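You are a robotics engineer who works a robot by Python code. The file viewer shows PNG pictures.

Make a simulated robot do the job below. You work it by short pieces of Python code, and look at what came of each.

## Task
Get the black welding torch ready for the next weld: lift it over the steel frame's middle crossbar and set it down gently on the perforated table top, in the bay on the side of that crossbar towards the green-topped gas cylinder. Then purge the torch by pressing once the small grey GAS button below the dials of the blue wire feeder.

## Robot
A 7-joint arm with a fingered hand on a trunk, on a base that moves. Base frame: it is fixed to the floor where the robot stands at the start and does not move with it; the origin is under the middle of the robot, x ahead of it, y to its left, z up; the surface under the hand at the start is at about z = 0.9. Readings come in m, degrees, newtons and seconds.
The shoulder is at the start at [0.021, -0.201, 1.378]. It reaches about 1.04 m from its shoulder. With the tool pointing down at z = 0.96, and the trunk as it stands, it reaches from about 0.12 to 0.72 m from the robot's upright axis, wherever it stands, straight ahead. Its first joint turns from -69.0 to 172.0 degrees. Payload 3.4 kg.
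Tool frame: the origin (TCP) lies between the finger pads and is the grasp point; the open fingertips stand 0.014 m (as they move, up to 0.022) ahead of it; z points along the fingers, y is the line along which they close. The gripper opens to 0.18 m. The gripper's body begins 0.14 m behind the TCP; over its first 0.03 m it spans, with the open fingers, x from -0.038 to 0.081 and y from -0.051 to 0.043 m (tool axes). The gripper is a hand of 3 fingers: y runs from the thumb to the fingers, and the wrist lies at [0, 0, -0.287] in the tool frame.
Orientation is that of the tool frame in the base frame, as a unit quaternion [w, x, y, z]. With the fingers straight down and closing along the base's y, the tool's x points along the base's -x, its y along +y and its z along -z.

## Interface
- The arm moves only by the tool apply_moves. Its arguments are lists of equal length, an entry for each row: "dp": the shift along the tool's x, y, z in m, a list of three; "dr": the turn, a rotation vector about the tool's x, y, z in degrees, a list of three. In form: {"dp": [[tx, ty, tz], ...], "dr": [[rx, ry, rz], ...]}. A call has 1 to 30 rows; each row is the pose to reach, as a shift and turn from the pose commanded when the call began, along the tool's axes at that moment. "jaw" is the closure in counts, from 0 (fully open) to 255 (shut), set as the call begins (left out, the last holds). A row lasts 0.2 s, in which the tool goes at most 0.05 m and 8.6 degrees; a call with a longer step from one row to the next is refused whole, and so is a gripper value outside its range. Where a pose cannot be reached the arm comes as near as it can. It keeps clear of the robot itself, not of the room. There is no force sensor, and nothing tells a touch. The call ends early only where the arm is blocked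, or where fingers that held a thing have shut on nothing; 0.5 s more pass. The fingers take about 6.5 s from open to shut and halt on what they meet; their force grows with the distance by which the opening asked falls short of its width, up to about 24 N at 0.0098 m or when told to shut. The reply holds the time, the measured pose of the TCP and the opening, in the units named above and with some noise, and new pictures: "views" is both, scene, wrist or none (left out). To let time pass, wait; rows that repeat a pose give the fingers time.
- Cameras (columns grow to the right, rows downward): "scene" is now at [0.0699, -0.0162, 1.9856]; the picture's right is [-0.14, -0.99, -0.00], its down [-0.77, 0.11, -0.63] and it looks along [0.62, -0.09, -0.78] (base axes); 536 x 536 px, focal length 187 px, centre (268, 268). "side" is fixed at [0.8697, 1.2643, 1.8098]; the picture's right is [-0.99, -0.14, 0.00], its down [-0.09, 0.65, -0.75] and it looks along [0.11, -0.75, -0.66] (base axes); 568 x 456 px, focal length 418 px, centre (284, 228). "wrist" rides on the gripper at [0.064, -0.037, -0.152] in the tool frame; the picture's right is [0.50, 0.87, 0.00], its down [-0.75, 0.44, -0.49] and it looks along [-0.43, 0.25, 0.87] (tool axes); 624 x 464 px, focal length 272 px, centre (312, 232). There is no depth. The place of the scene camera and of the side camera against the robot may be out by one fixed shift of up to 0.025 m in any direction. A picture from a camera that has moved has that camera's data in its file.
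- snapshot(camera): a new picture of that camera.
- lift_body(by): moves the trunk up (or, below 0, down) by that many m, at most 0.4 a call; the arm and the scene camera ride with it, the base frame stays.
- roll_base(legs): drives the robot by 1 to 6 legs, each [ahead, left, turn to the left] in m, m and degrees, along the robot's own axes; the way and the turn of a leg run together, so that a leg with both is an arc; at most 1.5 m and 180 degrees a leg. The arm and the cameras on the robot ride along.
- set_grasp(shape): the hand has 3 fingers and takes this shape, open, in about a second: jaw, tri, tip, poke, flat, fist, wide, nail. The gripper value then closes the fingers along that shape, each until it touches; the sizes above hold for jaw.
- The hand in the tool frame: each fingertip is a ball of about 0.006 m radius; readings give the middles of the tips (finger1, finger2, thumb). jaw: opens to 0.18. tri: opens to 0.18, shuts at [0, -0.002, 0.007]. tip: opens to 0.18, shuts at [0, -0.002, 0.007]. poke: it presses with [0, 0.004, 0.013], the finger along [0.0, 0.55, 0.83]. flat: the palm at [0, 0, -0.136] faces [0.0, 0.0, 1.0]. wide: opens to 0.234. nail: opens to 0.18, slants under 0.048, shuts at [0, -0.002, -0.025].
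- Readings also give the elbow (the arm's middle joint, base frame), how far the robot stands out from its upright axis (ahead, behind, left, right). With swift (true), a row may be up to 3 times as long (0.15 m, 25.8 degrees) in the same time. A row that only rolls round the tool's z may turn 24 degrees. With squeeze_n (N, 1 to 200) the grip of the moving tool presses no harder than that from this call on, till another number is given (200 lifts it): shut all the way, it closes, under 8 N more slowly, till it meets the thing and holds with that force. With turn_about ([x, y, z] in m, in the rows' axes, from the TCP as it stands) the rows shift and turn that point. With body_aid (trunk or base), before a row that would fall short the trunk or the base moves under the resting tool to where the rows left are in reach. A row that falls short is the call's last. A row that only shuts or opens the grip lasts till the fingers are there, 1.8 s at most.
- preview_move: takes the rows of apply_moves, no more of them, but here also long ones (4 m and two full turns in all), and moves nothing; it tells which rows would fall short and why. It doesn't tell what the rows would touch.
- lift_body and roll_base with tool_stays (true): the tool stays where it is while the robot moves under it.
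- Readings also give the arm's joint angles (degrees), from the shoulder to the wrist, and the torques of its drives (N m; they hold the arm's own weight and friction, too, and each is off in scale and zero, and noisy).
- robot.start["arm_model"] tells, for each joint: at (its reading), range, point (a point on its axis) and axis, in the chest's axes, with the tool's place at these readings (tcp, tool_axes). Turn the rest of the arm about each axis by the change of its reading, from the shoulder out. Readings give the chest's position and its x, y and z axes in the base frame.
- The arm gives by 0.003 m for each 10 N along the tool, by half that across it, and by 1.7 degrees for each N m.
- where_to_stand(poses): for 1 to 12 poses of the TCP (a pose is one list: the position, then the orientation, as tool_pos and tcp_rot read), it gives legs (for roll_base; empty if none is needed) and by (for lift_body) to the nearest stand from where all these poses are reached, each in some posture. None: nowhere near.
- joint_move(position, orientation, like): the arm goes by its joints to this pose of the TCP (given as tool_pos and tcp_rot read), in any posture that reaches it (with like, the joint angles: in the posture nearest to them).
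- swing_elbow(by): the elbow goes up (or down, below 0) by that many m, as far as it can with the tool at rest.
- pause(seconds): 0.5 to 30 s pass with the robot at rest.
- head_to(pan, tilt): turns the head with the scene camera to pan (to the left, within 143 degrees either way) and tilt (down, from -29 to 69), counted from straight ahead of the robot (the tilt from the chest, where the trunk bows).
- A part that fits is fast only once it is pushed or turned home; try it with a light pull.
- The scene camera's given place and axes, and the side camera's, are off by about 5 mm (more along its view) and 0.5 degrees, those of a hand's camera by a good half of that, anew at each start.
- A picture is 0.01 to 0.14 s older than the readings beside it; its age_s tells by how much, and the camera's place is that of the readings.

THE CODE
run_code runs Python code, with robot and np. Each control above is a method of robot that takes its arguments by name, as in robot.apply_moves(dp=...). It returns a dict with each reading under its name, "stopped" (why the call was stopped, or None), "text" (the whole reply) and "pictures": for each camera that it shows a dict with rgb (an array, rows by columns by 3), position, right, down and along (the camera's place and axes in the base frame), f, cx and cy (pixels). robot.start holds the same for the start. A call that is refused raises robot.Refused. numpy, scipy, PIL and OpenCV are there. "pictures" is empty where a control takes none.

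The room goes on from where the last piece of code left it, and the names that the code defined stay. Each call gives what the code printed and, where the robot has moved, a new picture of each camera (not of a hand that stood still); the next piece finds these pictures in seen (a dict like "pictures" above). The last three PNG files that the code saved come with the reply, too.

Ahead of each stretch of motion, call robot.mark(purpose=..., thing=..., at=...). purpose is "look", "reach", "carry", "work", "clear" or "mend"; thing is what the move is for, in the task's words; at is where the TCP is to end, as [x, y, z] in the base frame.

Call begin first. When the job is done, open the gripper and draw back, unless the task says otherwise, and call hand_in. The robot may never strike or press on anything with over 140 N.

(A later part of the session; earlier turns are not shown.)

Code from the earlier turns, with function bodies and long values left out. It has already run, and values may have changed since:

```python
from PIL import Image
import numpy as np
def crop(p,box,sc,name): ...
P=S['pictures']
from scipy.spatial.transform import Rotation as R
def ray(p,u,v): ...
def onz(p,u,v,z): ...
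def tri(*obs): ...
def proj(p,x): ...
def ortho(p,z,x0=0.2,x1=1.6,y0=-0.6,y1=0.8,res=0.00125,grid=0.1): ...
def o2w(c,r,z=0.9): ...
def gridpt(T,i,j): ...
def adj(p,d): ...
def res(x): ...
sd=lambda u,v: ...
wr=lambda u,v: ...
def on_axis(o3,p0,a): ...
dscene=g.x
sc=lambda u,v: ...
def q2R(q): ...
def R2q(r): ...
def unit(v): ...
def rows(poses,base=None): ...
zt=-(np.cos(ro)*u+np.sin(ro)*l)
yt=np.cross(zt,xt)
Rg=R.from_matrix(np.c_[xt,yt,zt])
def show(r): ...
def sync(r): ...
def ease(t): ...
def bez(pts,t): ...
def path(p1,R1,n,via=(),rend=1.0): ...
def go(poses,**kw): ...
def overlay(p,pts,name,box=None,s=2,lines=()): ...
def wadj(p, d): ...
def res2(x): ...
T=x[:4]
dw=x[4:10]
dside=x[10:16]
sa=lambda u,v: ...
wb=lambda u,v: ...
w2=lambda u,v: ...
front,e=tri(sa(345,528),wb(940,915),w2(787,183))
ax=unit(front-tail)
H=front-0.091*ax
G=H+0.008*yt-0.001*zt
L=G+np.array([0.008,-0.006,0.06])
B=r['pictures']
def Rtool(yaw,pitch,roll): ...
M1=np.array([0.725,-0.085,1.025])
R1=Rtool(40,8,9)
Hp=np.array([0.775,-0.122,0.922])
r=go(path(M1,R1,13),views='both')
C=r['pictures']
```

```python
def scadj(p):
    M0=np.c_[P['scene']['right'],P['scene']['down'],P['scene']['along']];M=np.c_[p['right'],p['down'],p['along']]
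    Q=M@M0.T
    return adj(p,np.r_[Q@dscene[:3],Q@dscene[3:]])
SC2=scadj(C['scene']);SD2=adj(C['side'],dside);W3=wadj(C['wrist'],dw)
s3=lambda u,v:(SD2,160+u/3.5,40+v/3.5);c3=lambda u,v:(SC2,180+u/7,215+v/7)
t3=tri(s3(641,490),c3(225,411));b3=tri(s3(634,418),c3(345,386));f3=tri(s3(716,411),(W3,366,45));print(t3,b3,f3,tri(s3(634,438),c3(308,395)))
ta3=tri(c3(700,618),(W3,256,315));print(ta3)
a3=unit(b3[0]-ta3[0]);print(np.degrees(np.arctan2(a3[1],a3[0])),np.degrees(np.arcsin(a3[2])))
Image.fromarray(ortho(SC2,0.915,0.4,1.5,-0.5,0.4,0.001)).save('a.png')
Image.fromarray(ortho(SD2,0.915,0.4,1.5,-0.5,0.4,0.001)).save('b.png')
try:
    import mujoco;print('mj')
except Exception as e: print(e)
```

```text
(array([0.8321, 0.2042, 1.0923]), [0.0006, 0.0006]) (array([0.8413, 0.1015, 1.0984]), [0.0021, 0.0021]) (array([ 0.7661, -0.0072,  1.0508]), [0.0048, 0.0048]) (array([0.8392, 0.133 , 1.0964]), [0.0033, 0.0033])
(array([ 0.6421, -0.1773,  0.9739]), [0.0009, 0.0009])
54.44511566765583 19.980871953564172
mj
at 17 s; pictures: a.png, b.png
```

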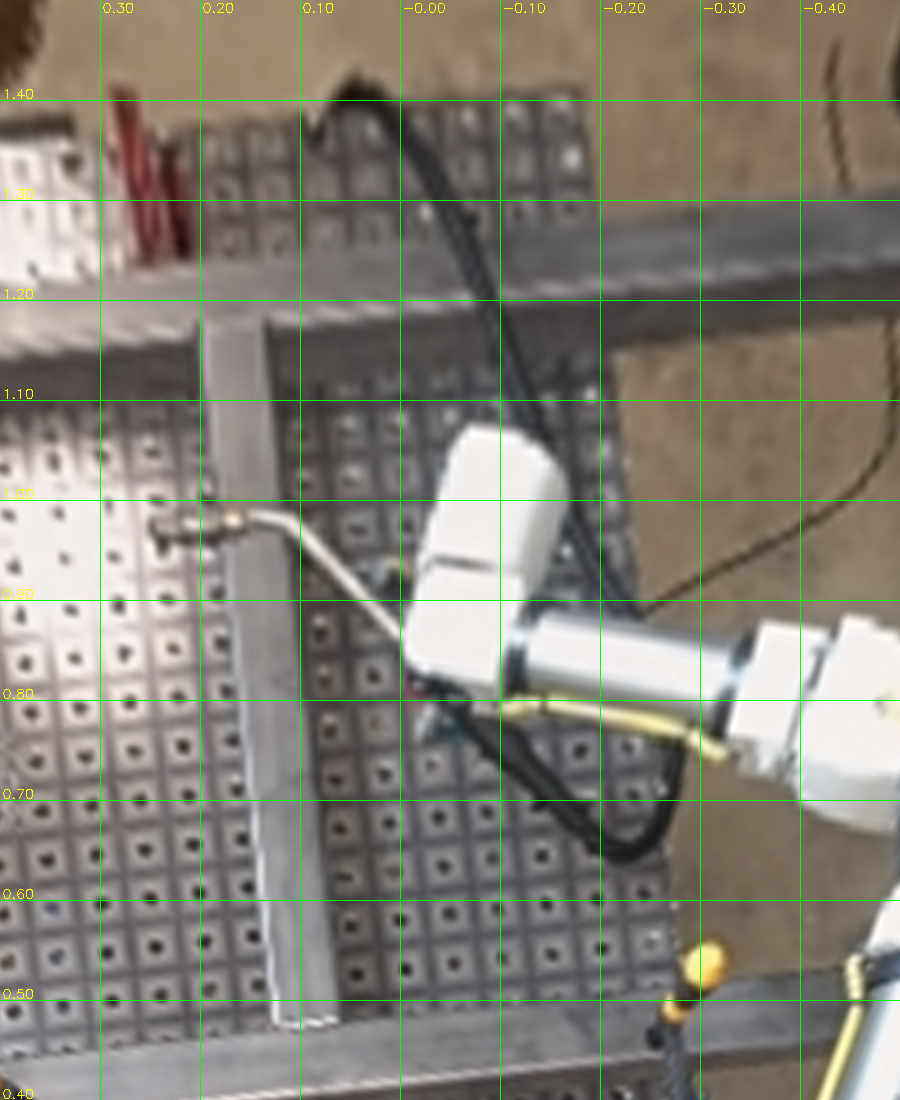

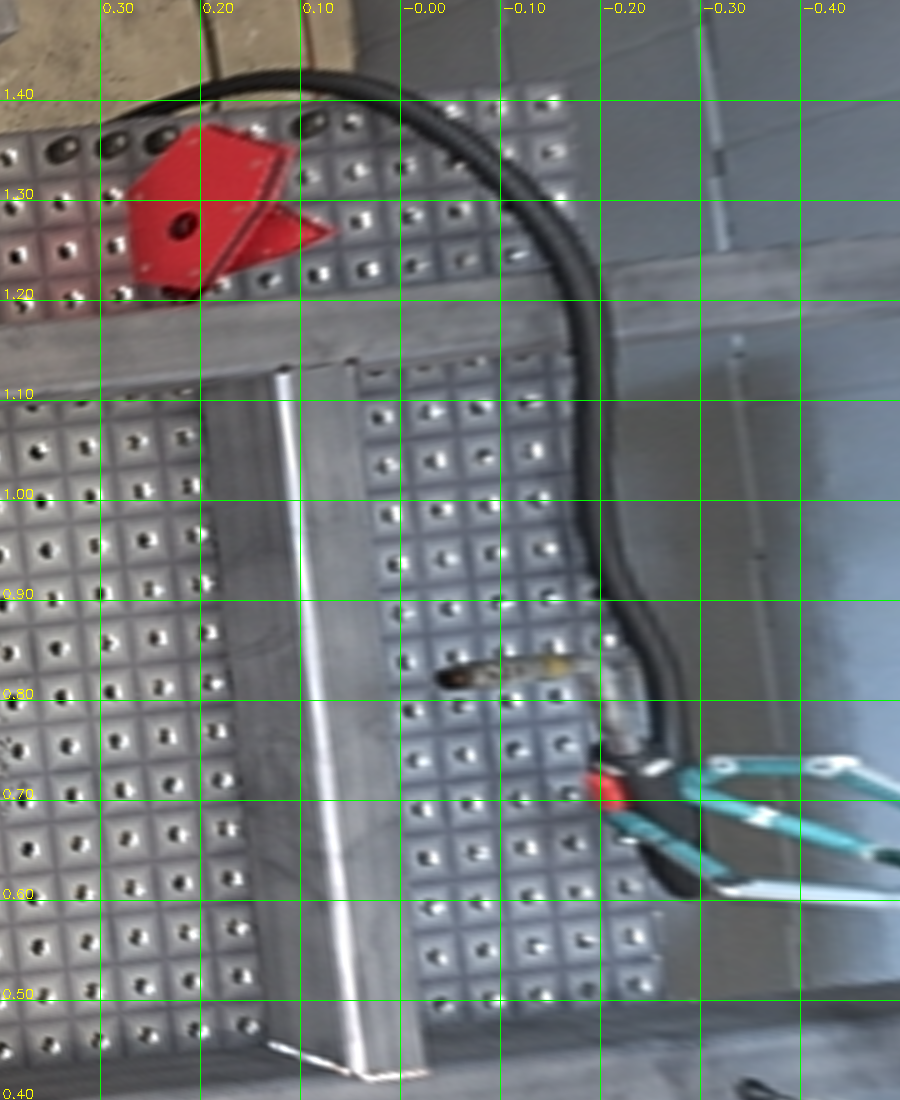

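```python
M2=np.array([0.815,-0.125,1.005]);R2=Rtool(7,11,-7)
Hp=np.array([0.815,-0.125,0.92])
pv=robot.preview_move(**rows([(M2,R2),(Hp,Rtool(5,11,-10))]));print(pv['text'])
if 'every row' in pv['text']:
    robot.mark(purpose='carry',thing='black welding torch',at=Hp.tolist())
    r=go(path(M2,R2,13,via=[np.array([0.79,-0.105,1.02])]),views='both');show(r)
    C=r['pictures'];C['side']=robot.snapshot(camera='side')['pictures']['side']
    crop(C['side'],(160,40,500,260),3.5,'a.png')
    crop(C['scene'],(180,215,330,365),7,'b.png')
```

```text
every row is in reach
fingertips at the last pose, as now bent (base frame): [[0.822, -0.135, 0.917], [0.813, -0.138, 0.916], [0.812, -0.093, 0.919]]
stopped None
t 19.9
tool_pos [0.8161, -0.1234, 1.006]
tcp_rot [-0.066, 0.991, 0.072, 0.094]
width 0.0367
fingertips [[0.0043, 0.0153, 0.0031], [-0.0036, 0.0159, 0.0018], [-0.0001, -0.0277, 0.0064]]
joint angles [89.8, 21.3, -104.8, 62.8, 95.8, -63.3, 122.9]
joint torques [42.53, 0.64, 13.05, -2.15, -0.38, 0.06, 0.4]
elbow [0.4297, -0.312, 1.3701]
robot x, y, heading [0.0425, 0.0022, -0.0]
chest position [0.0473, -0.0036, 1.3778]
at 20 s; pictures: scene, wrist, side, a.png, b.png
```

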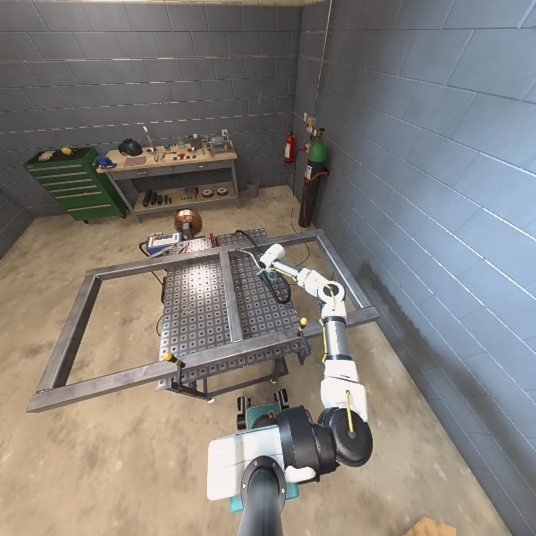

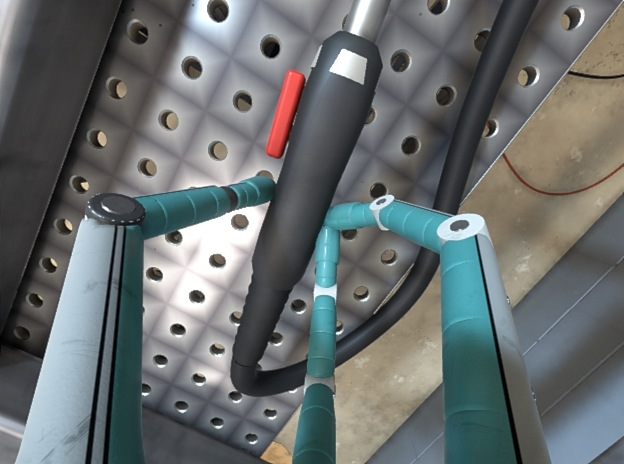

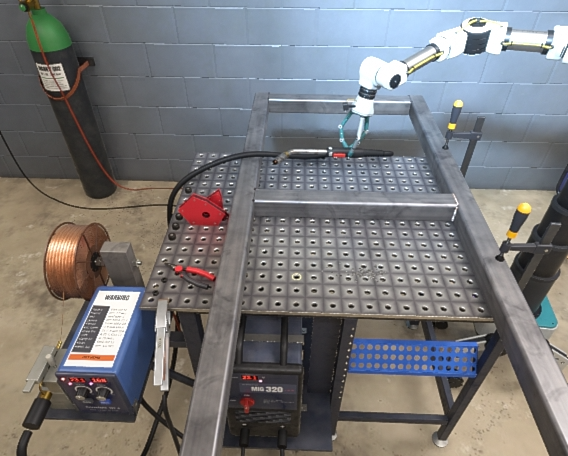

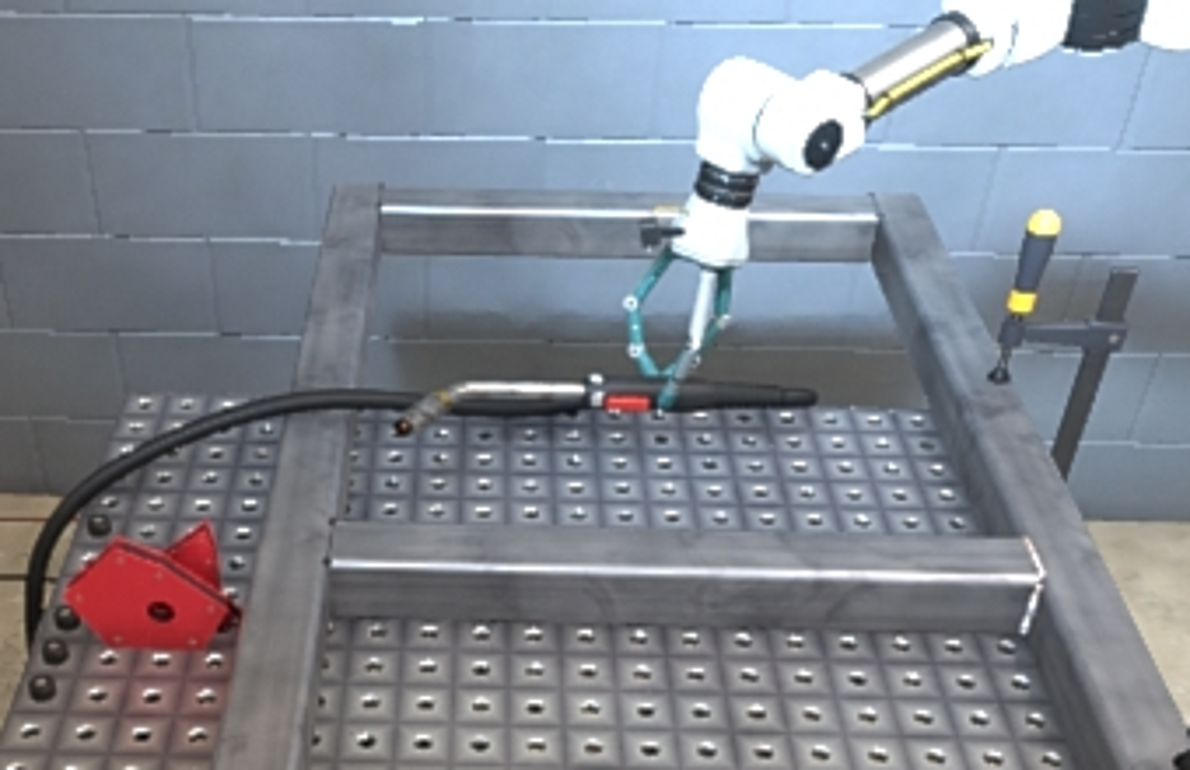

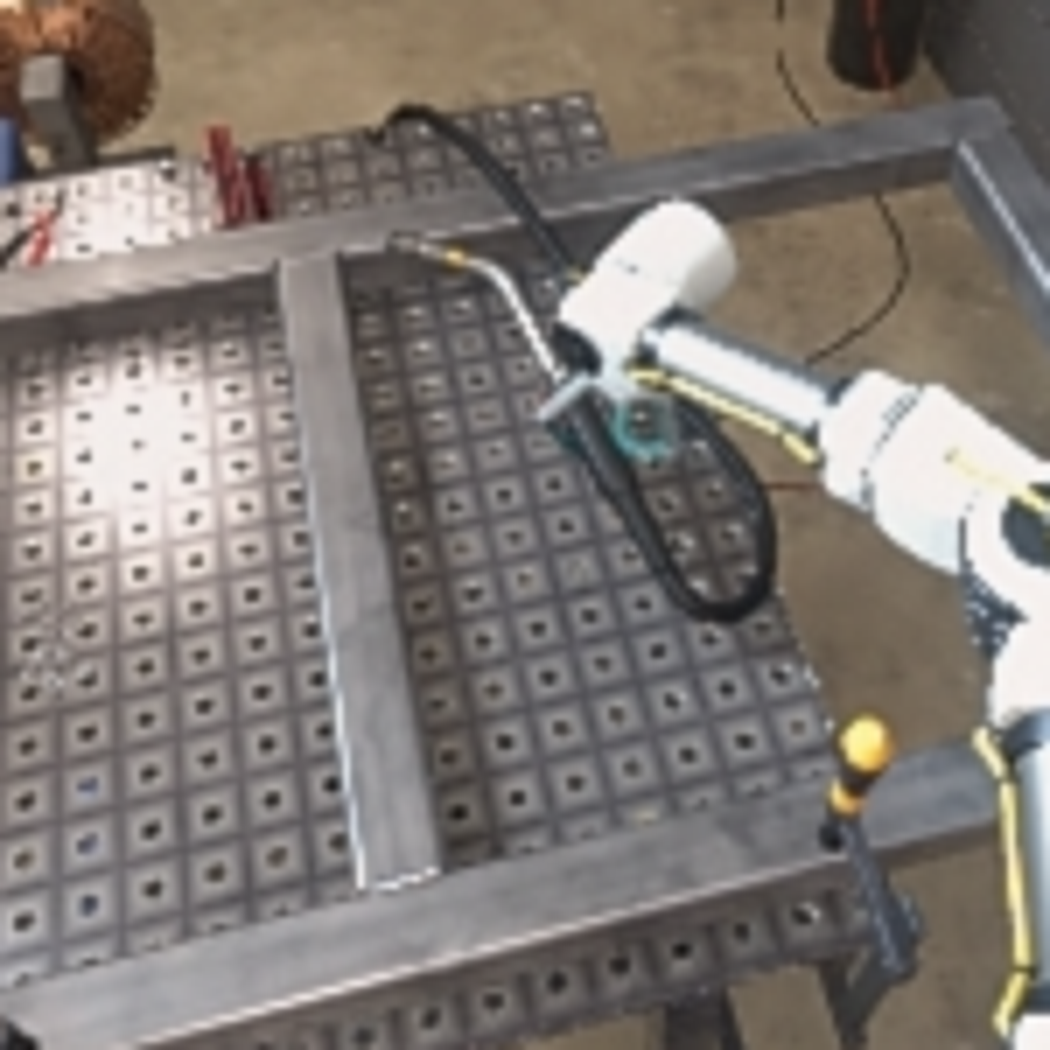

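```python
SC2=scadj(C['scene']);SD2=adj(C['side'],dside);W3=wadj(C['wrist'],dw)
t3=tri(s3(403,427),c3(391,238));b3=tri(s3(462,387),c3(495,270));f3=tri(s3(585,390),(W3,363,42));print(t3,b3,f3,tri(s3(443,400),c3(453,258)))
ta3=tri(c3(672,580),(W3,246,360),s3(780,395));print(ta3)
a3=unit(b3[0]-ta3[0]);print(np.degrees(np.arctan2(a3[1],a3[0])),np.degrees(np.arcsin(a3[2])))
l3=unit(np.cross([0,0,1],a3));u3=np.cross(a3,l3);v=t3[0]-b3[0];print(v@a3,v@l3,v@u3,np.degrees(np.arctan2(-v@u3,v@l3)))
def tab(p):
    ex=np.array([np.cos(T[3]),np.sin(T[3]),0]);ey=np.array([-np.sin(T[3]),np.cos(T[3]),0]);d=np.asarray(p)-T[:3];return np.array([d@ex,d@ey,d[2]])
print('tip',tab(t3[0]),'tail',tab(ta3[0]),'corner',tab([1.1206,0.1246,0.9736]),tab([0.4587,0.0582,0.9766]))
```

```text
(array([1.0621, 0.0614, 1.0457]), [0.0006, 0.0006]) (array([ 1.0159, -0.0378,  1.0344]), [0.0005, 0.0005]) (array([ 0.8965, -0.0887,  1.0139]), [0.0044, 0.0044]) (array([1.0304, 0.002 , 1.0421]), [0.0002, 0.0002])
(array([ 0.6807, -0.1599,  0.9808]), [0.0027, 0.0012, 0.0028])
20.023992513053663 8.547043939400172
0.0781090469286349 0.07734345171474365 -0.00031525357993155334 0.23353754165435175
tip [ 0.6817 -0.4883  0.1432] tail [ 0.2798 -0.6694  0.0783] corner [ 0.7464 -0.4313  0.0711] [ 0.0812 -0.4297  0.0741]
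at 20 s; pictures: none, as the robot has not moved
```

```python
Hp=np.array([0.803,-0.127,0.921]);Rp=Rtool(6,4.5,-4)
pv=robot.preview_move(**rows([(Hp+[0,0,0.012],Rp),(Hp-[0,0,0.003],Rp)]));print(pv['text'])
if 'every row' in pv['text']:
    robot.mark(purpose='carry',thing='black welding torch',at=Hp.tolist())
    r=go(path(Hp+[0,0,0.014],Rp,11),views='both');show(r)
    C=r['pictures'];C['side']=robot.snapshot(camera='side')['pictures']['side']
    crop(C['side'],(160,20,540,260),3,'a.png')
    crop(C['scene'],(180,215,330,365),7,'b.png')
```

```text
every row is in reach
fingertips at the last pose, as now bent (base frame): [[0.809, -0.139, 0.915], [0.801, -0.141, 0.915], [0.799, -0.096, 0.914]]
stopped None
t 22.7
tool_pos [0.8038, -0.1224, 0.9369]
tcp_rot [-0.037, 0.997, 0.061, 0.042]
width 0.0366
fingertips [[0.0046, 0.0143, 0.0022], [-0.0036, 0.0159, 0.0018], [0.0, -0.0298, 0.0072]]
joint angles [83.7, 12.9, -105.6, 47.8, 97.8, -66.7, 117.6]
joint torques [39.82, 2.58, 8.21, -1.67, -0.18, -0.67, 0.64]
elbow [0.44, -0.2551, 1.328]
robot x, y, heading [0.0424, 0.0022, -0.0]
chest position [0.0479, -0.0037, 1.3772]
at 23 s; pictures: scene, wrist, side, a.png, b.png
```

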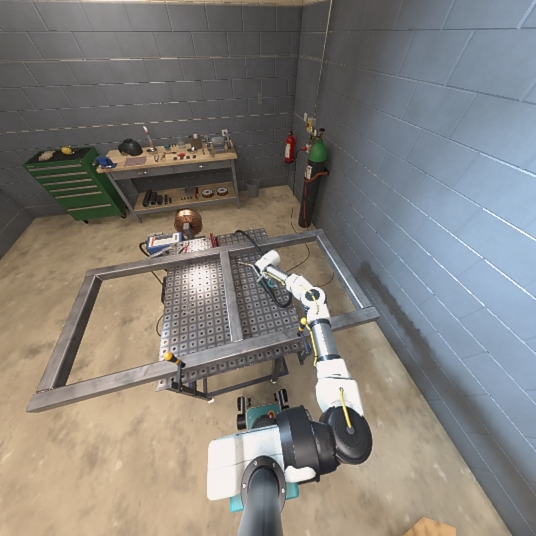

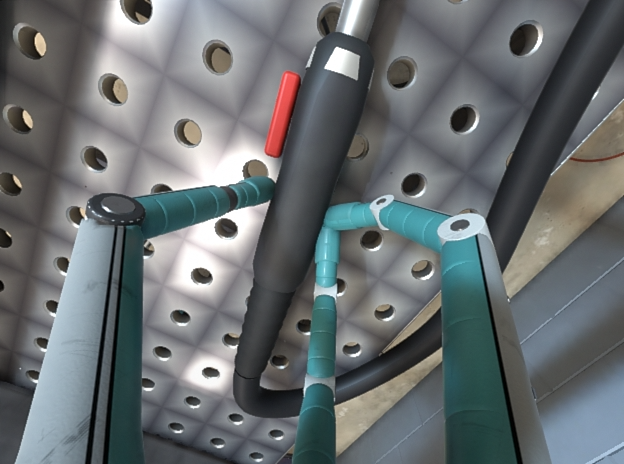

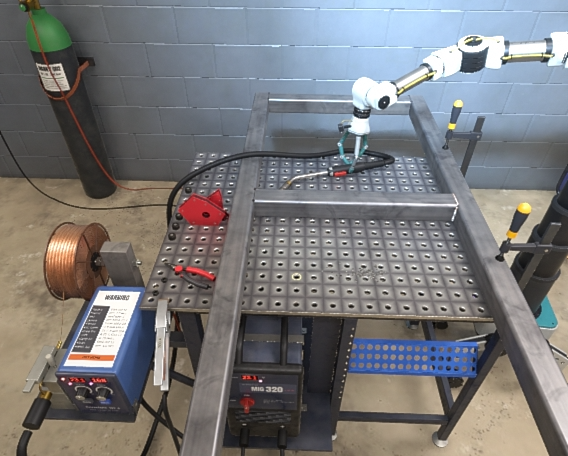

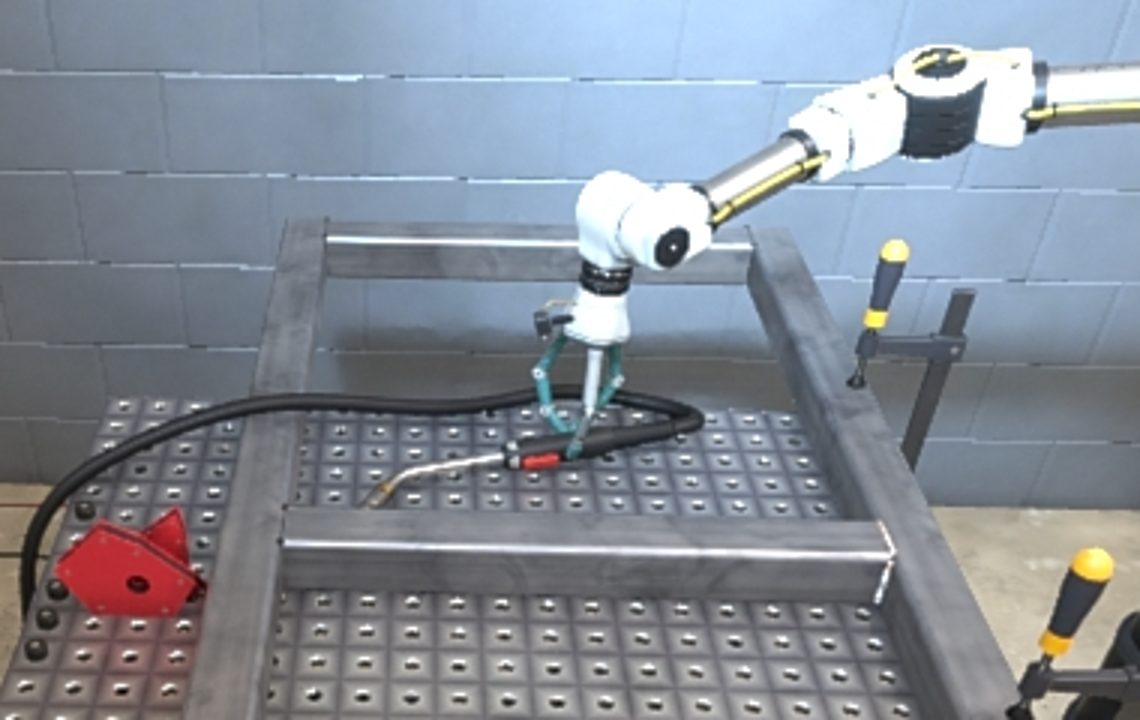

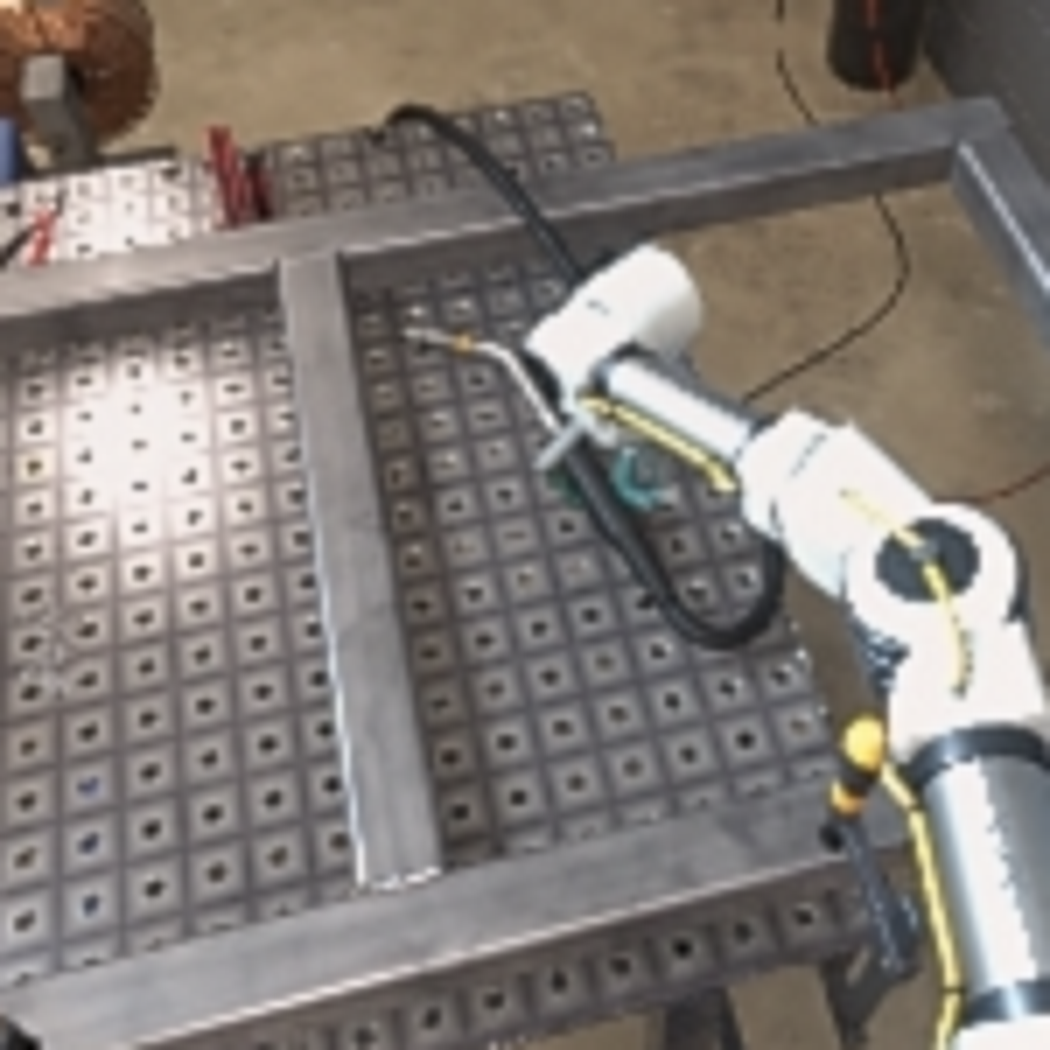

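```python
SC2=scadj(C['scene']);SD2=adj(C['side'],dside);W3=wadj(C['wrist'],dw)
s4=lambda u,v:(SD2,160+u/3,20+v/3)
print('brass',tri(s4(387,488),c3(463,343)))
print('bend',tri(s4(408,472),c3(503,355)))
print('front',tri(s4(503,459),(W3,352,45)))
print('tail',tri(c3(680,615),(W3,248,374),s4(668,429)))
overlay(W3,[gridpt(T,i,j) for i in range(3,15) for j in range(9,16)],'a.png',s=2)
crop(C['side'],(265,130,405,200),9,'b.png')
```

```text
brass (array([1.0197, 0.0046, 0.9242]), [0.0006, 0.0006])
bend (array([ 0.9986, -0.0355,  0.9227]), [0.0005, 0.0005])
front (array([ 0.8874, -0.0856,  0.9217]), [0.0041, 0.0041])
tail (array([ 0.6706, -0.164 ,  0.9361]), [0.0037, 0.0041, 0.0062])
at 23 s; pictures: a.png, b.png
```

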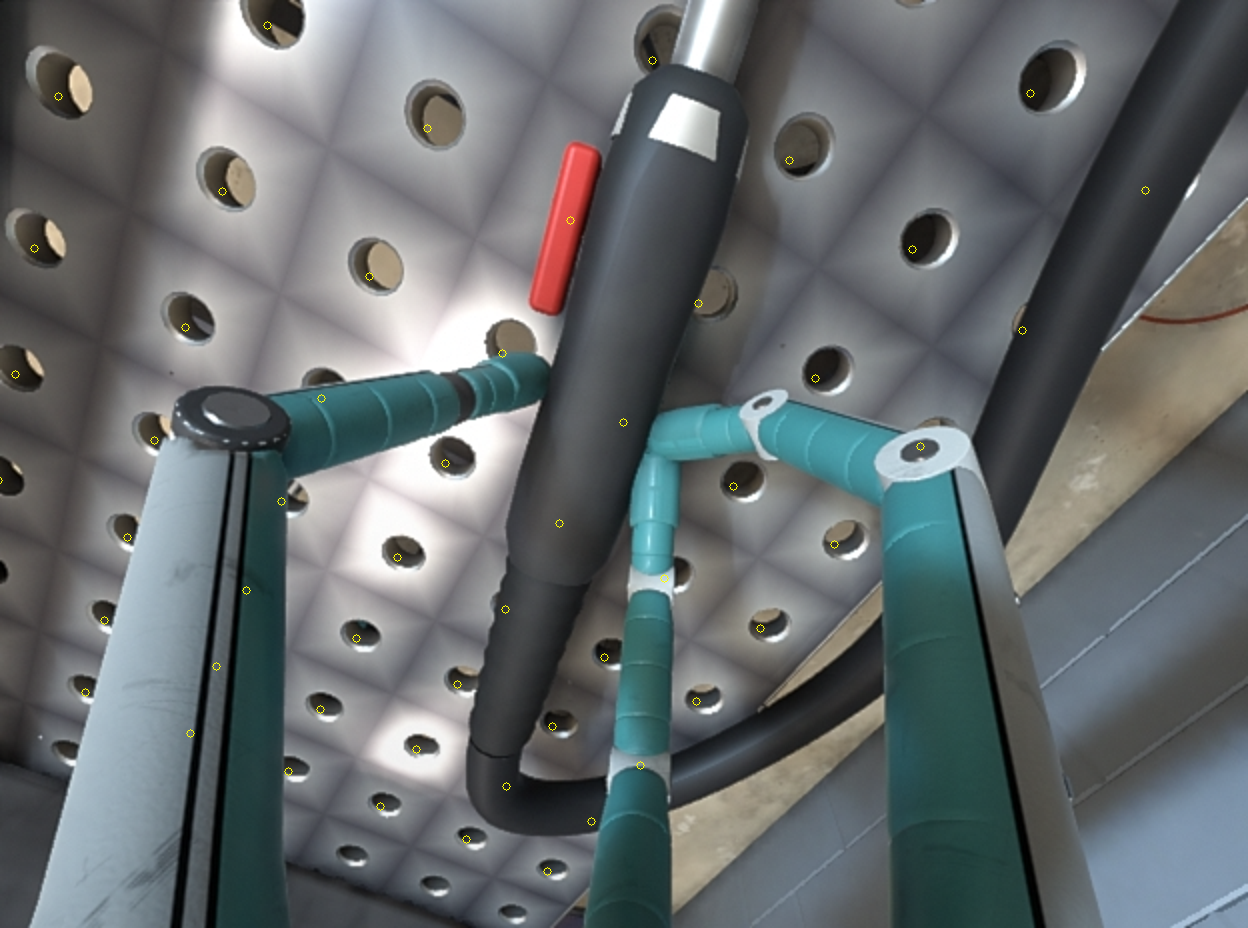

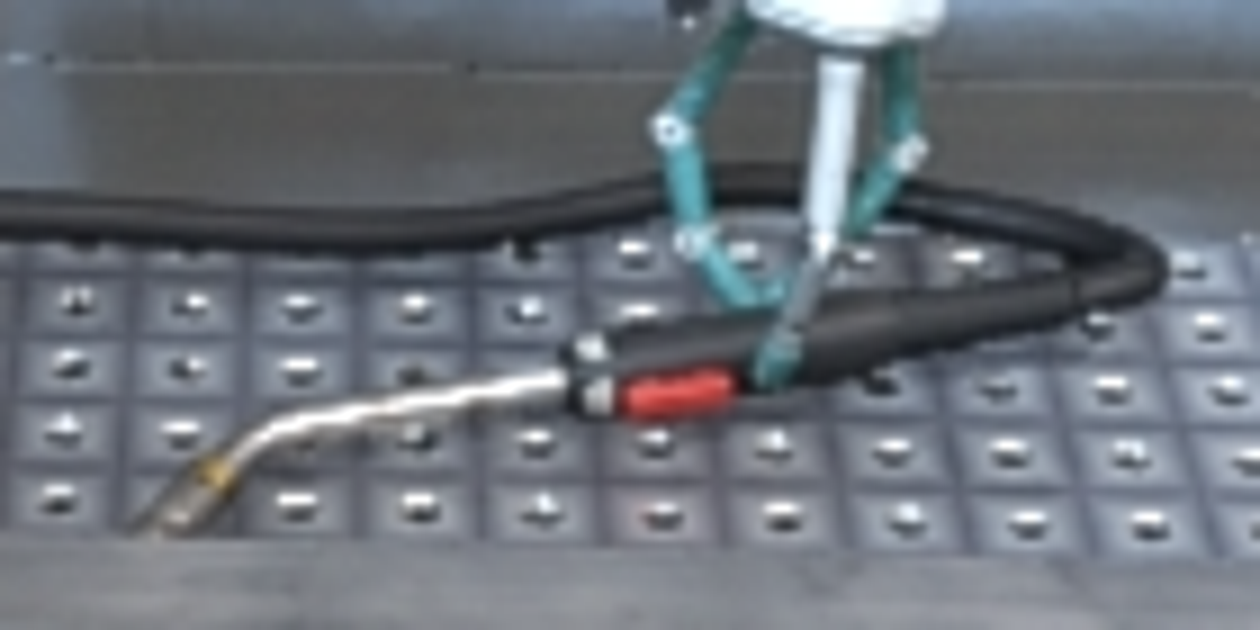

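```python
Hp=np.array([0.803,-0.127,0.9215])
robot.mark(purpose='carry',thing='black welding torch',at=Hp.tolist())
r=go(path(Hp,Rp,6),views='both');show(r)
C=r['pictures'];C['side']=robot.snapshot(camera='side')['pictures']['side']
W3=wadj(C['wrist'],dw)
overlay(W3,[gridpt(T,i,j) for i in range(3,15) for j in range(9,16)],'a.png',s=2)
crop(C['side'],(265,130,405,200),9,'b.png')
```

```text
stopped None
t 24.6
tool_pos [0.8044, -0.122, 0.9282]
tcp_rot [-0.036, 0.997, 0.058, 0.044]
width 0.0378
fingertips [[0.0046, 0.0143, 0.0022], [-0.0033, 0.0163, 0.0004], [0.0, -0.0298, 0.0072]]
joint angles [82.6, 11.9, -105.2, 45.6, 97.4, -66.3, 116.7]
joint torques [32.14, 1.98, 5.78, -2.84, -0.14, -0.56, 0.47]
elbow [0.4414, -0.2502, 1.3197]
robot x, y, heading [0.0424, 0.0022, -0.0]
chest position [0.0455, -0.0027, 1.3777]
at 25 s; pictures: scene, wrist, side, a.png, b.png
```

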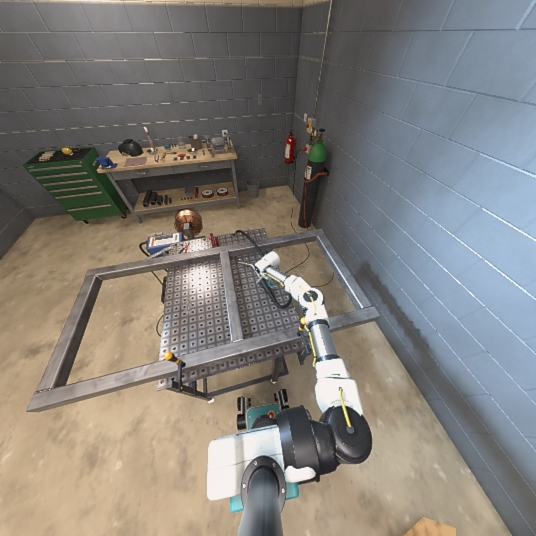

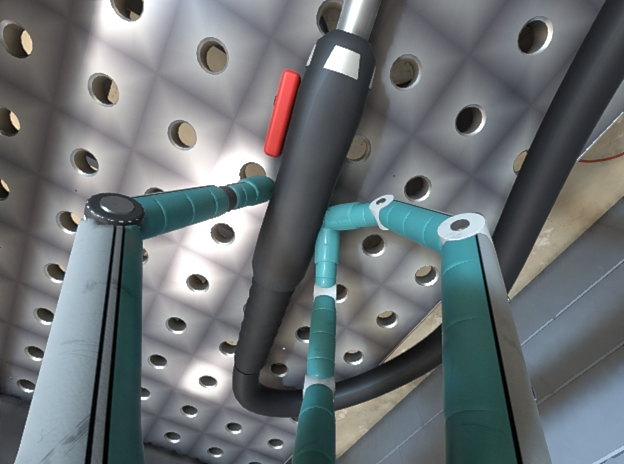

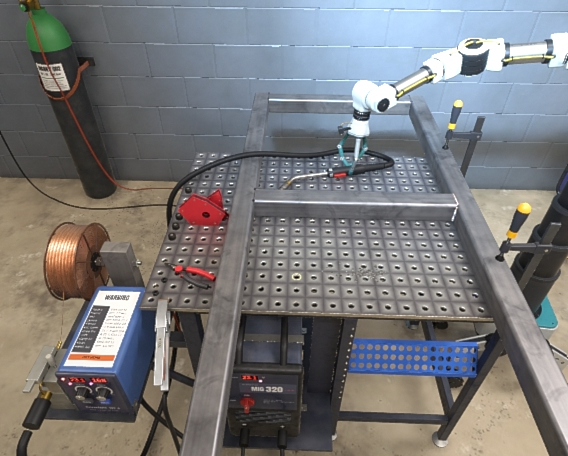

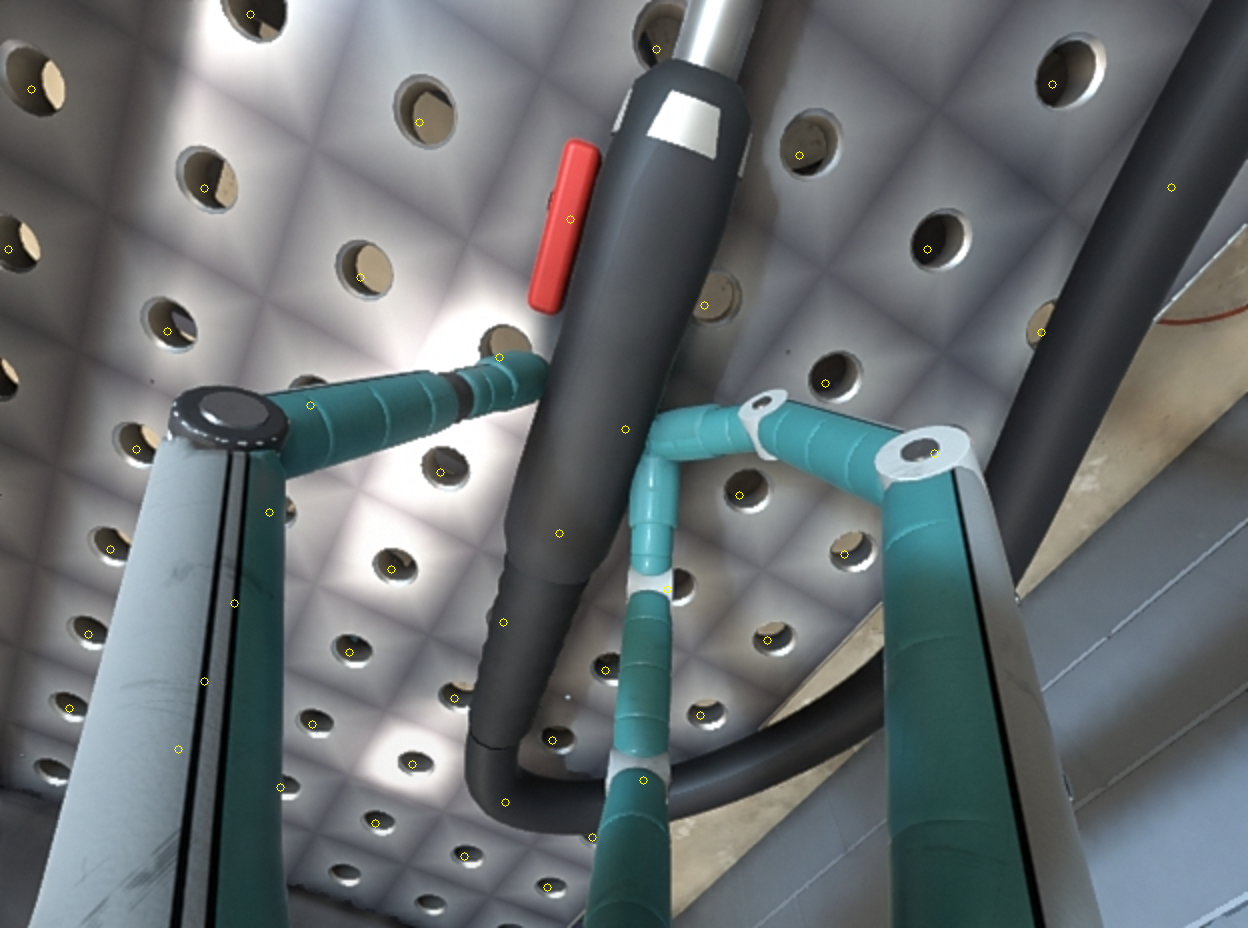

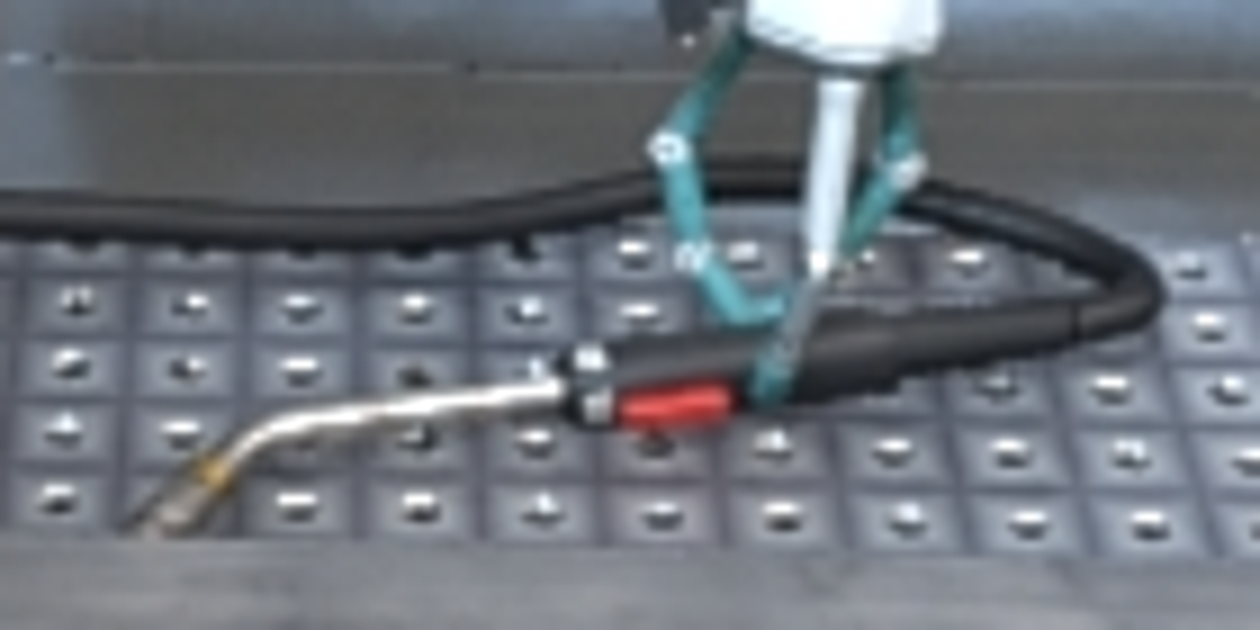

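```python
robot.mark(purpose='clear',thing='black welding torch',at=[0.76,-0.125,1.08])
Hr=Hp+[0,0.002,0.003]
r=go([(Hp,Rp),(Hr,Rp),(Hr,Rp)],jaw=140,views='both');show(r)
C=r['pictures'];C['side']=robot.snapshot(camera='side')['pictures']['side']
crop(C['scene'],(180,215,330,365),7,'a.png')
crop(C['side'],(265,130,405,200),9,'b.png')
```

```text
stopped None
t 27.4
tool_pos [0.8018, -0.1233, 0.9249]
tcp_rot [-0.037, 0.997, 0.055, 0.04]
width 0.0813
fingertips [[0.0404, 0.0237, 0.0068], [-0.0408, 0.024, 0.0075], [-0.0003, -0.0475, 0.0065]]
joint angles [82.3, 11.7, -105.1, 45.4, 97.5, -66.6, 117.0]
joint torques [38.19, 0.47, 7.97, -0.63, -0.25, 0.14, -0.05]
elbow [0.4408, -0.2435, 1.3161]
robot x, y, heading [0.0424, 0.0022, -0.0]
chest position [0.0462, -0.004, 1.3779]
at 27 s; pictures: scene, wrist, side, a.png, b.png
```

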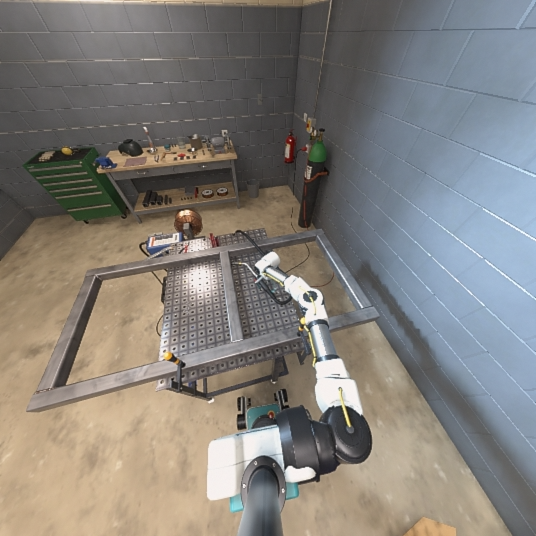

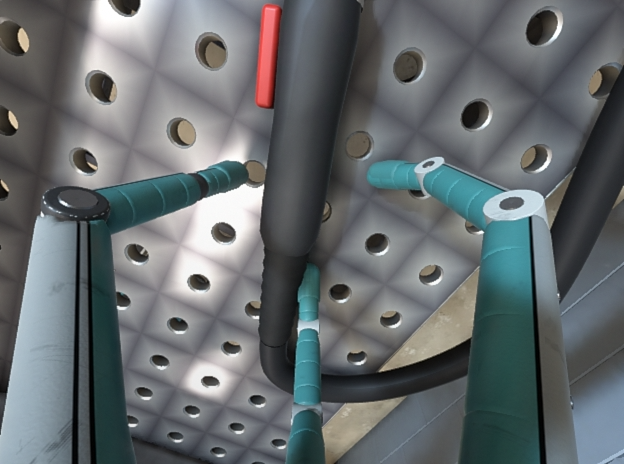

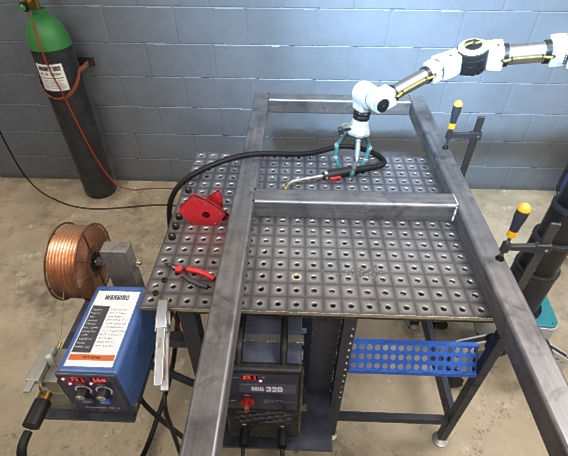

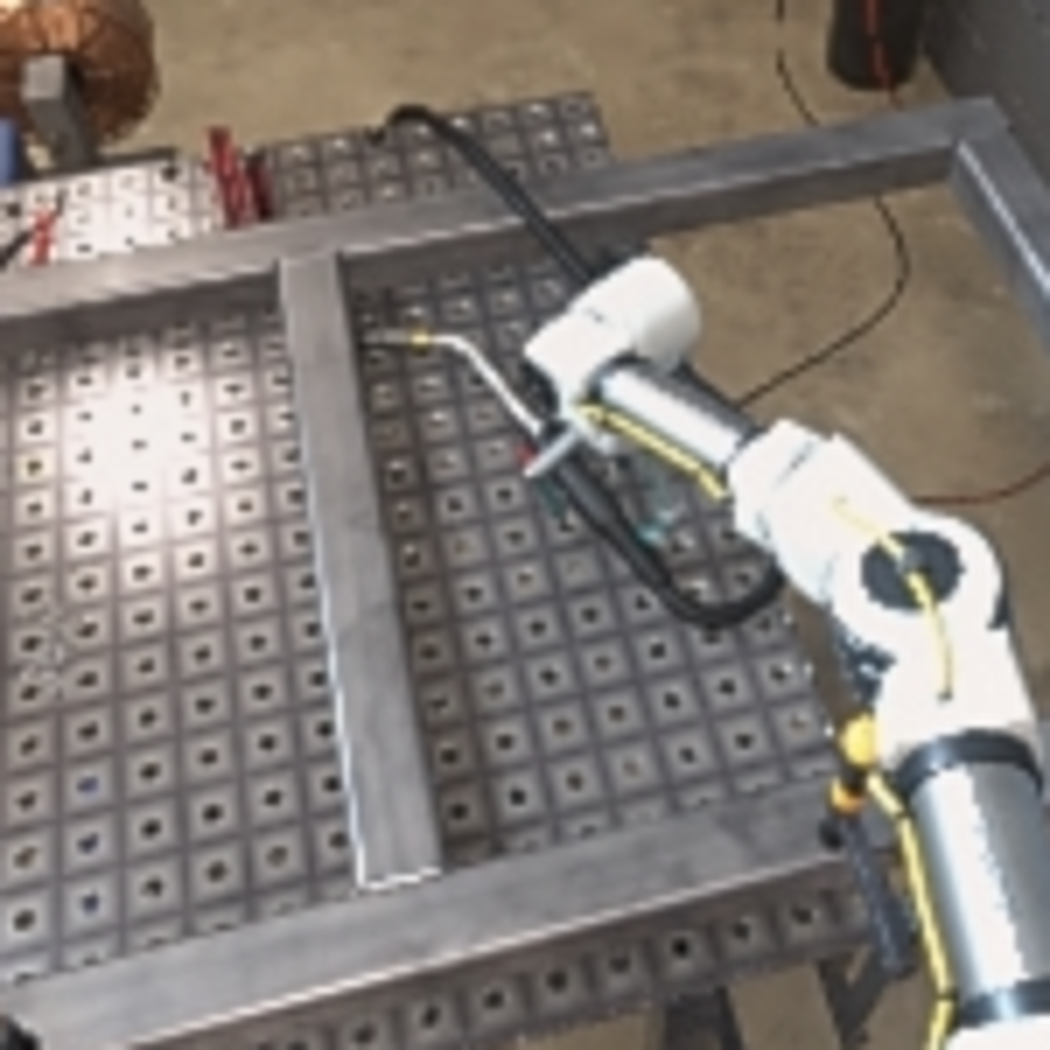

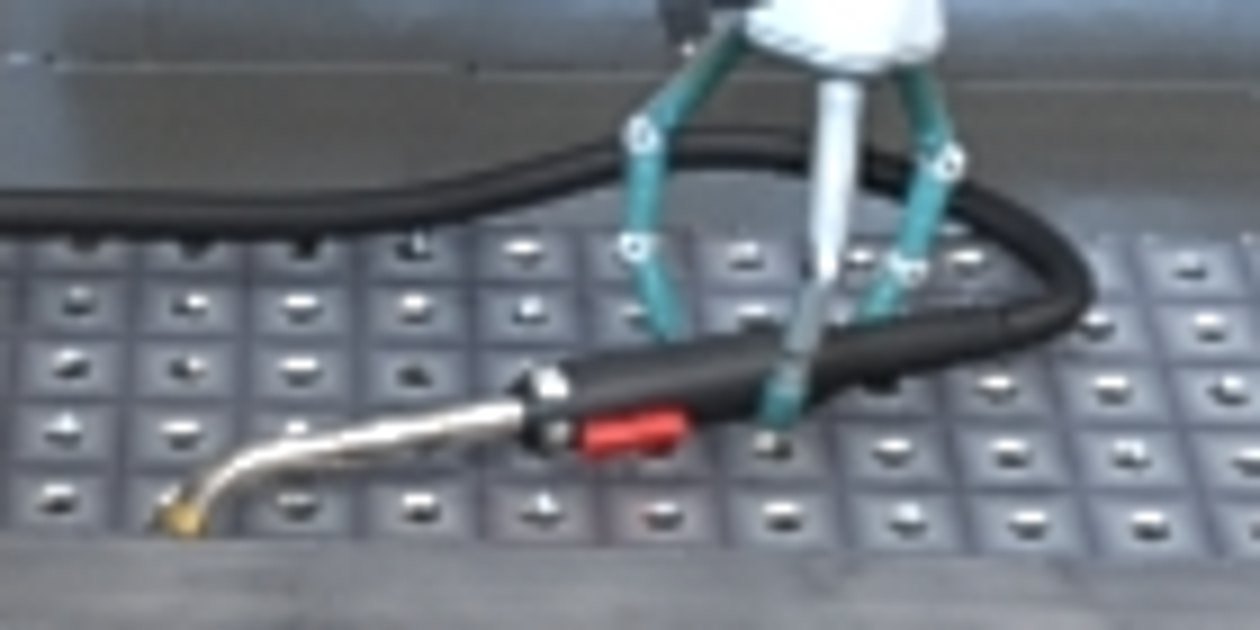

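```python
def avgsnap(cam,n=5):
    ps=[robot.snapshot(camera=cam)['pictures'][cam] for _ in range(n)]
    q=dict(ps[-1]);q['rgb']=np.mean([p['rgb'] for p in ps],0).astype(np.uint8)
    for k in('position','right','down','along'): q[k]=np.mean([p[k] for p in ps],0)
    return q
sp_=avgsnap('scene');SC2=scadj(sp_);SD2=adj(avgsnap('side',2),dside)
im=np.array(Image.fromarray(sp_['rgb']).crop((215,245,275,290)).resize((1200,900),Image.BICUBIC)).astype(float)
Image.fromarray(np.clip(255*(im/200)**0.8,0,255).astype(np.uint8)).save('a.png')
s5=lambda u,v:(SD2,265+u/9,130+v/9)
br=tri(s5(181,518),c3(422,339));bd=tri(s5(237,462),c3(463,343));print(br,bd,tab(br[0]),tab(bd[0]))
Image.fromarray(ortho(SC2,0.915,0.5,1.3,-0.45,0.3,0.0008)).save('b.png')
Image.fromarray(ortho(SD2,0.92,0.5,1.3,-0.45,0.3,0.0008)).save('c.png')
```

```text
(array([1.0278, 0.0459, 0.93  ]), [0.0016, 0.0016]) (array([1.012 , 0.0043, 0.9317]), [0.0005, 0.0005]) [ 0.6461 -0.5001  0.0275] [ 0.6261 -0.5399  0.0293]
at 27 s; pictures: a.png, b.png, c.png
```

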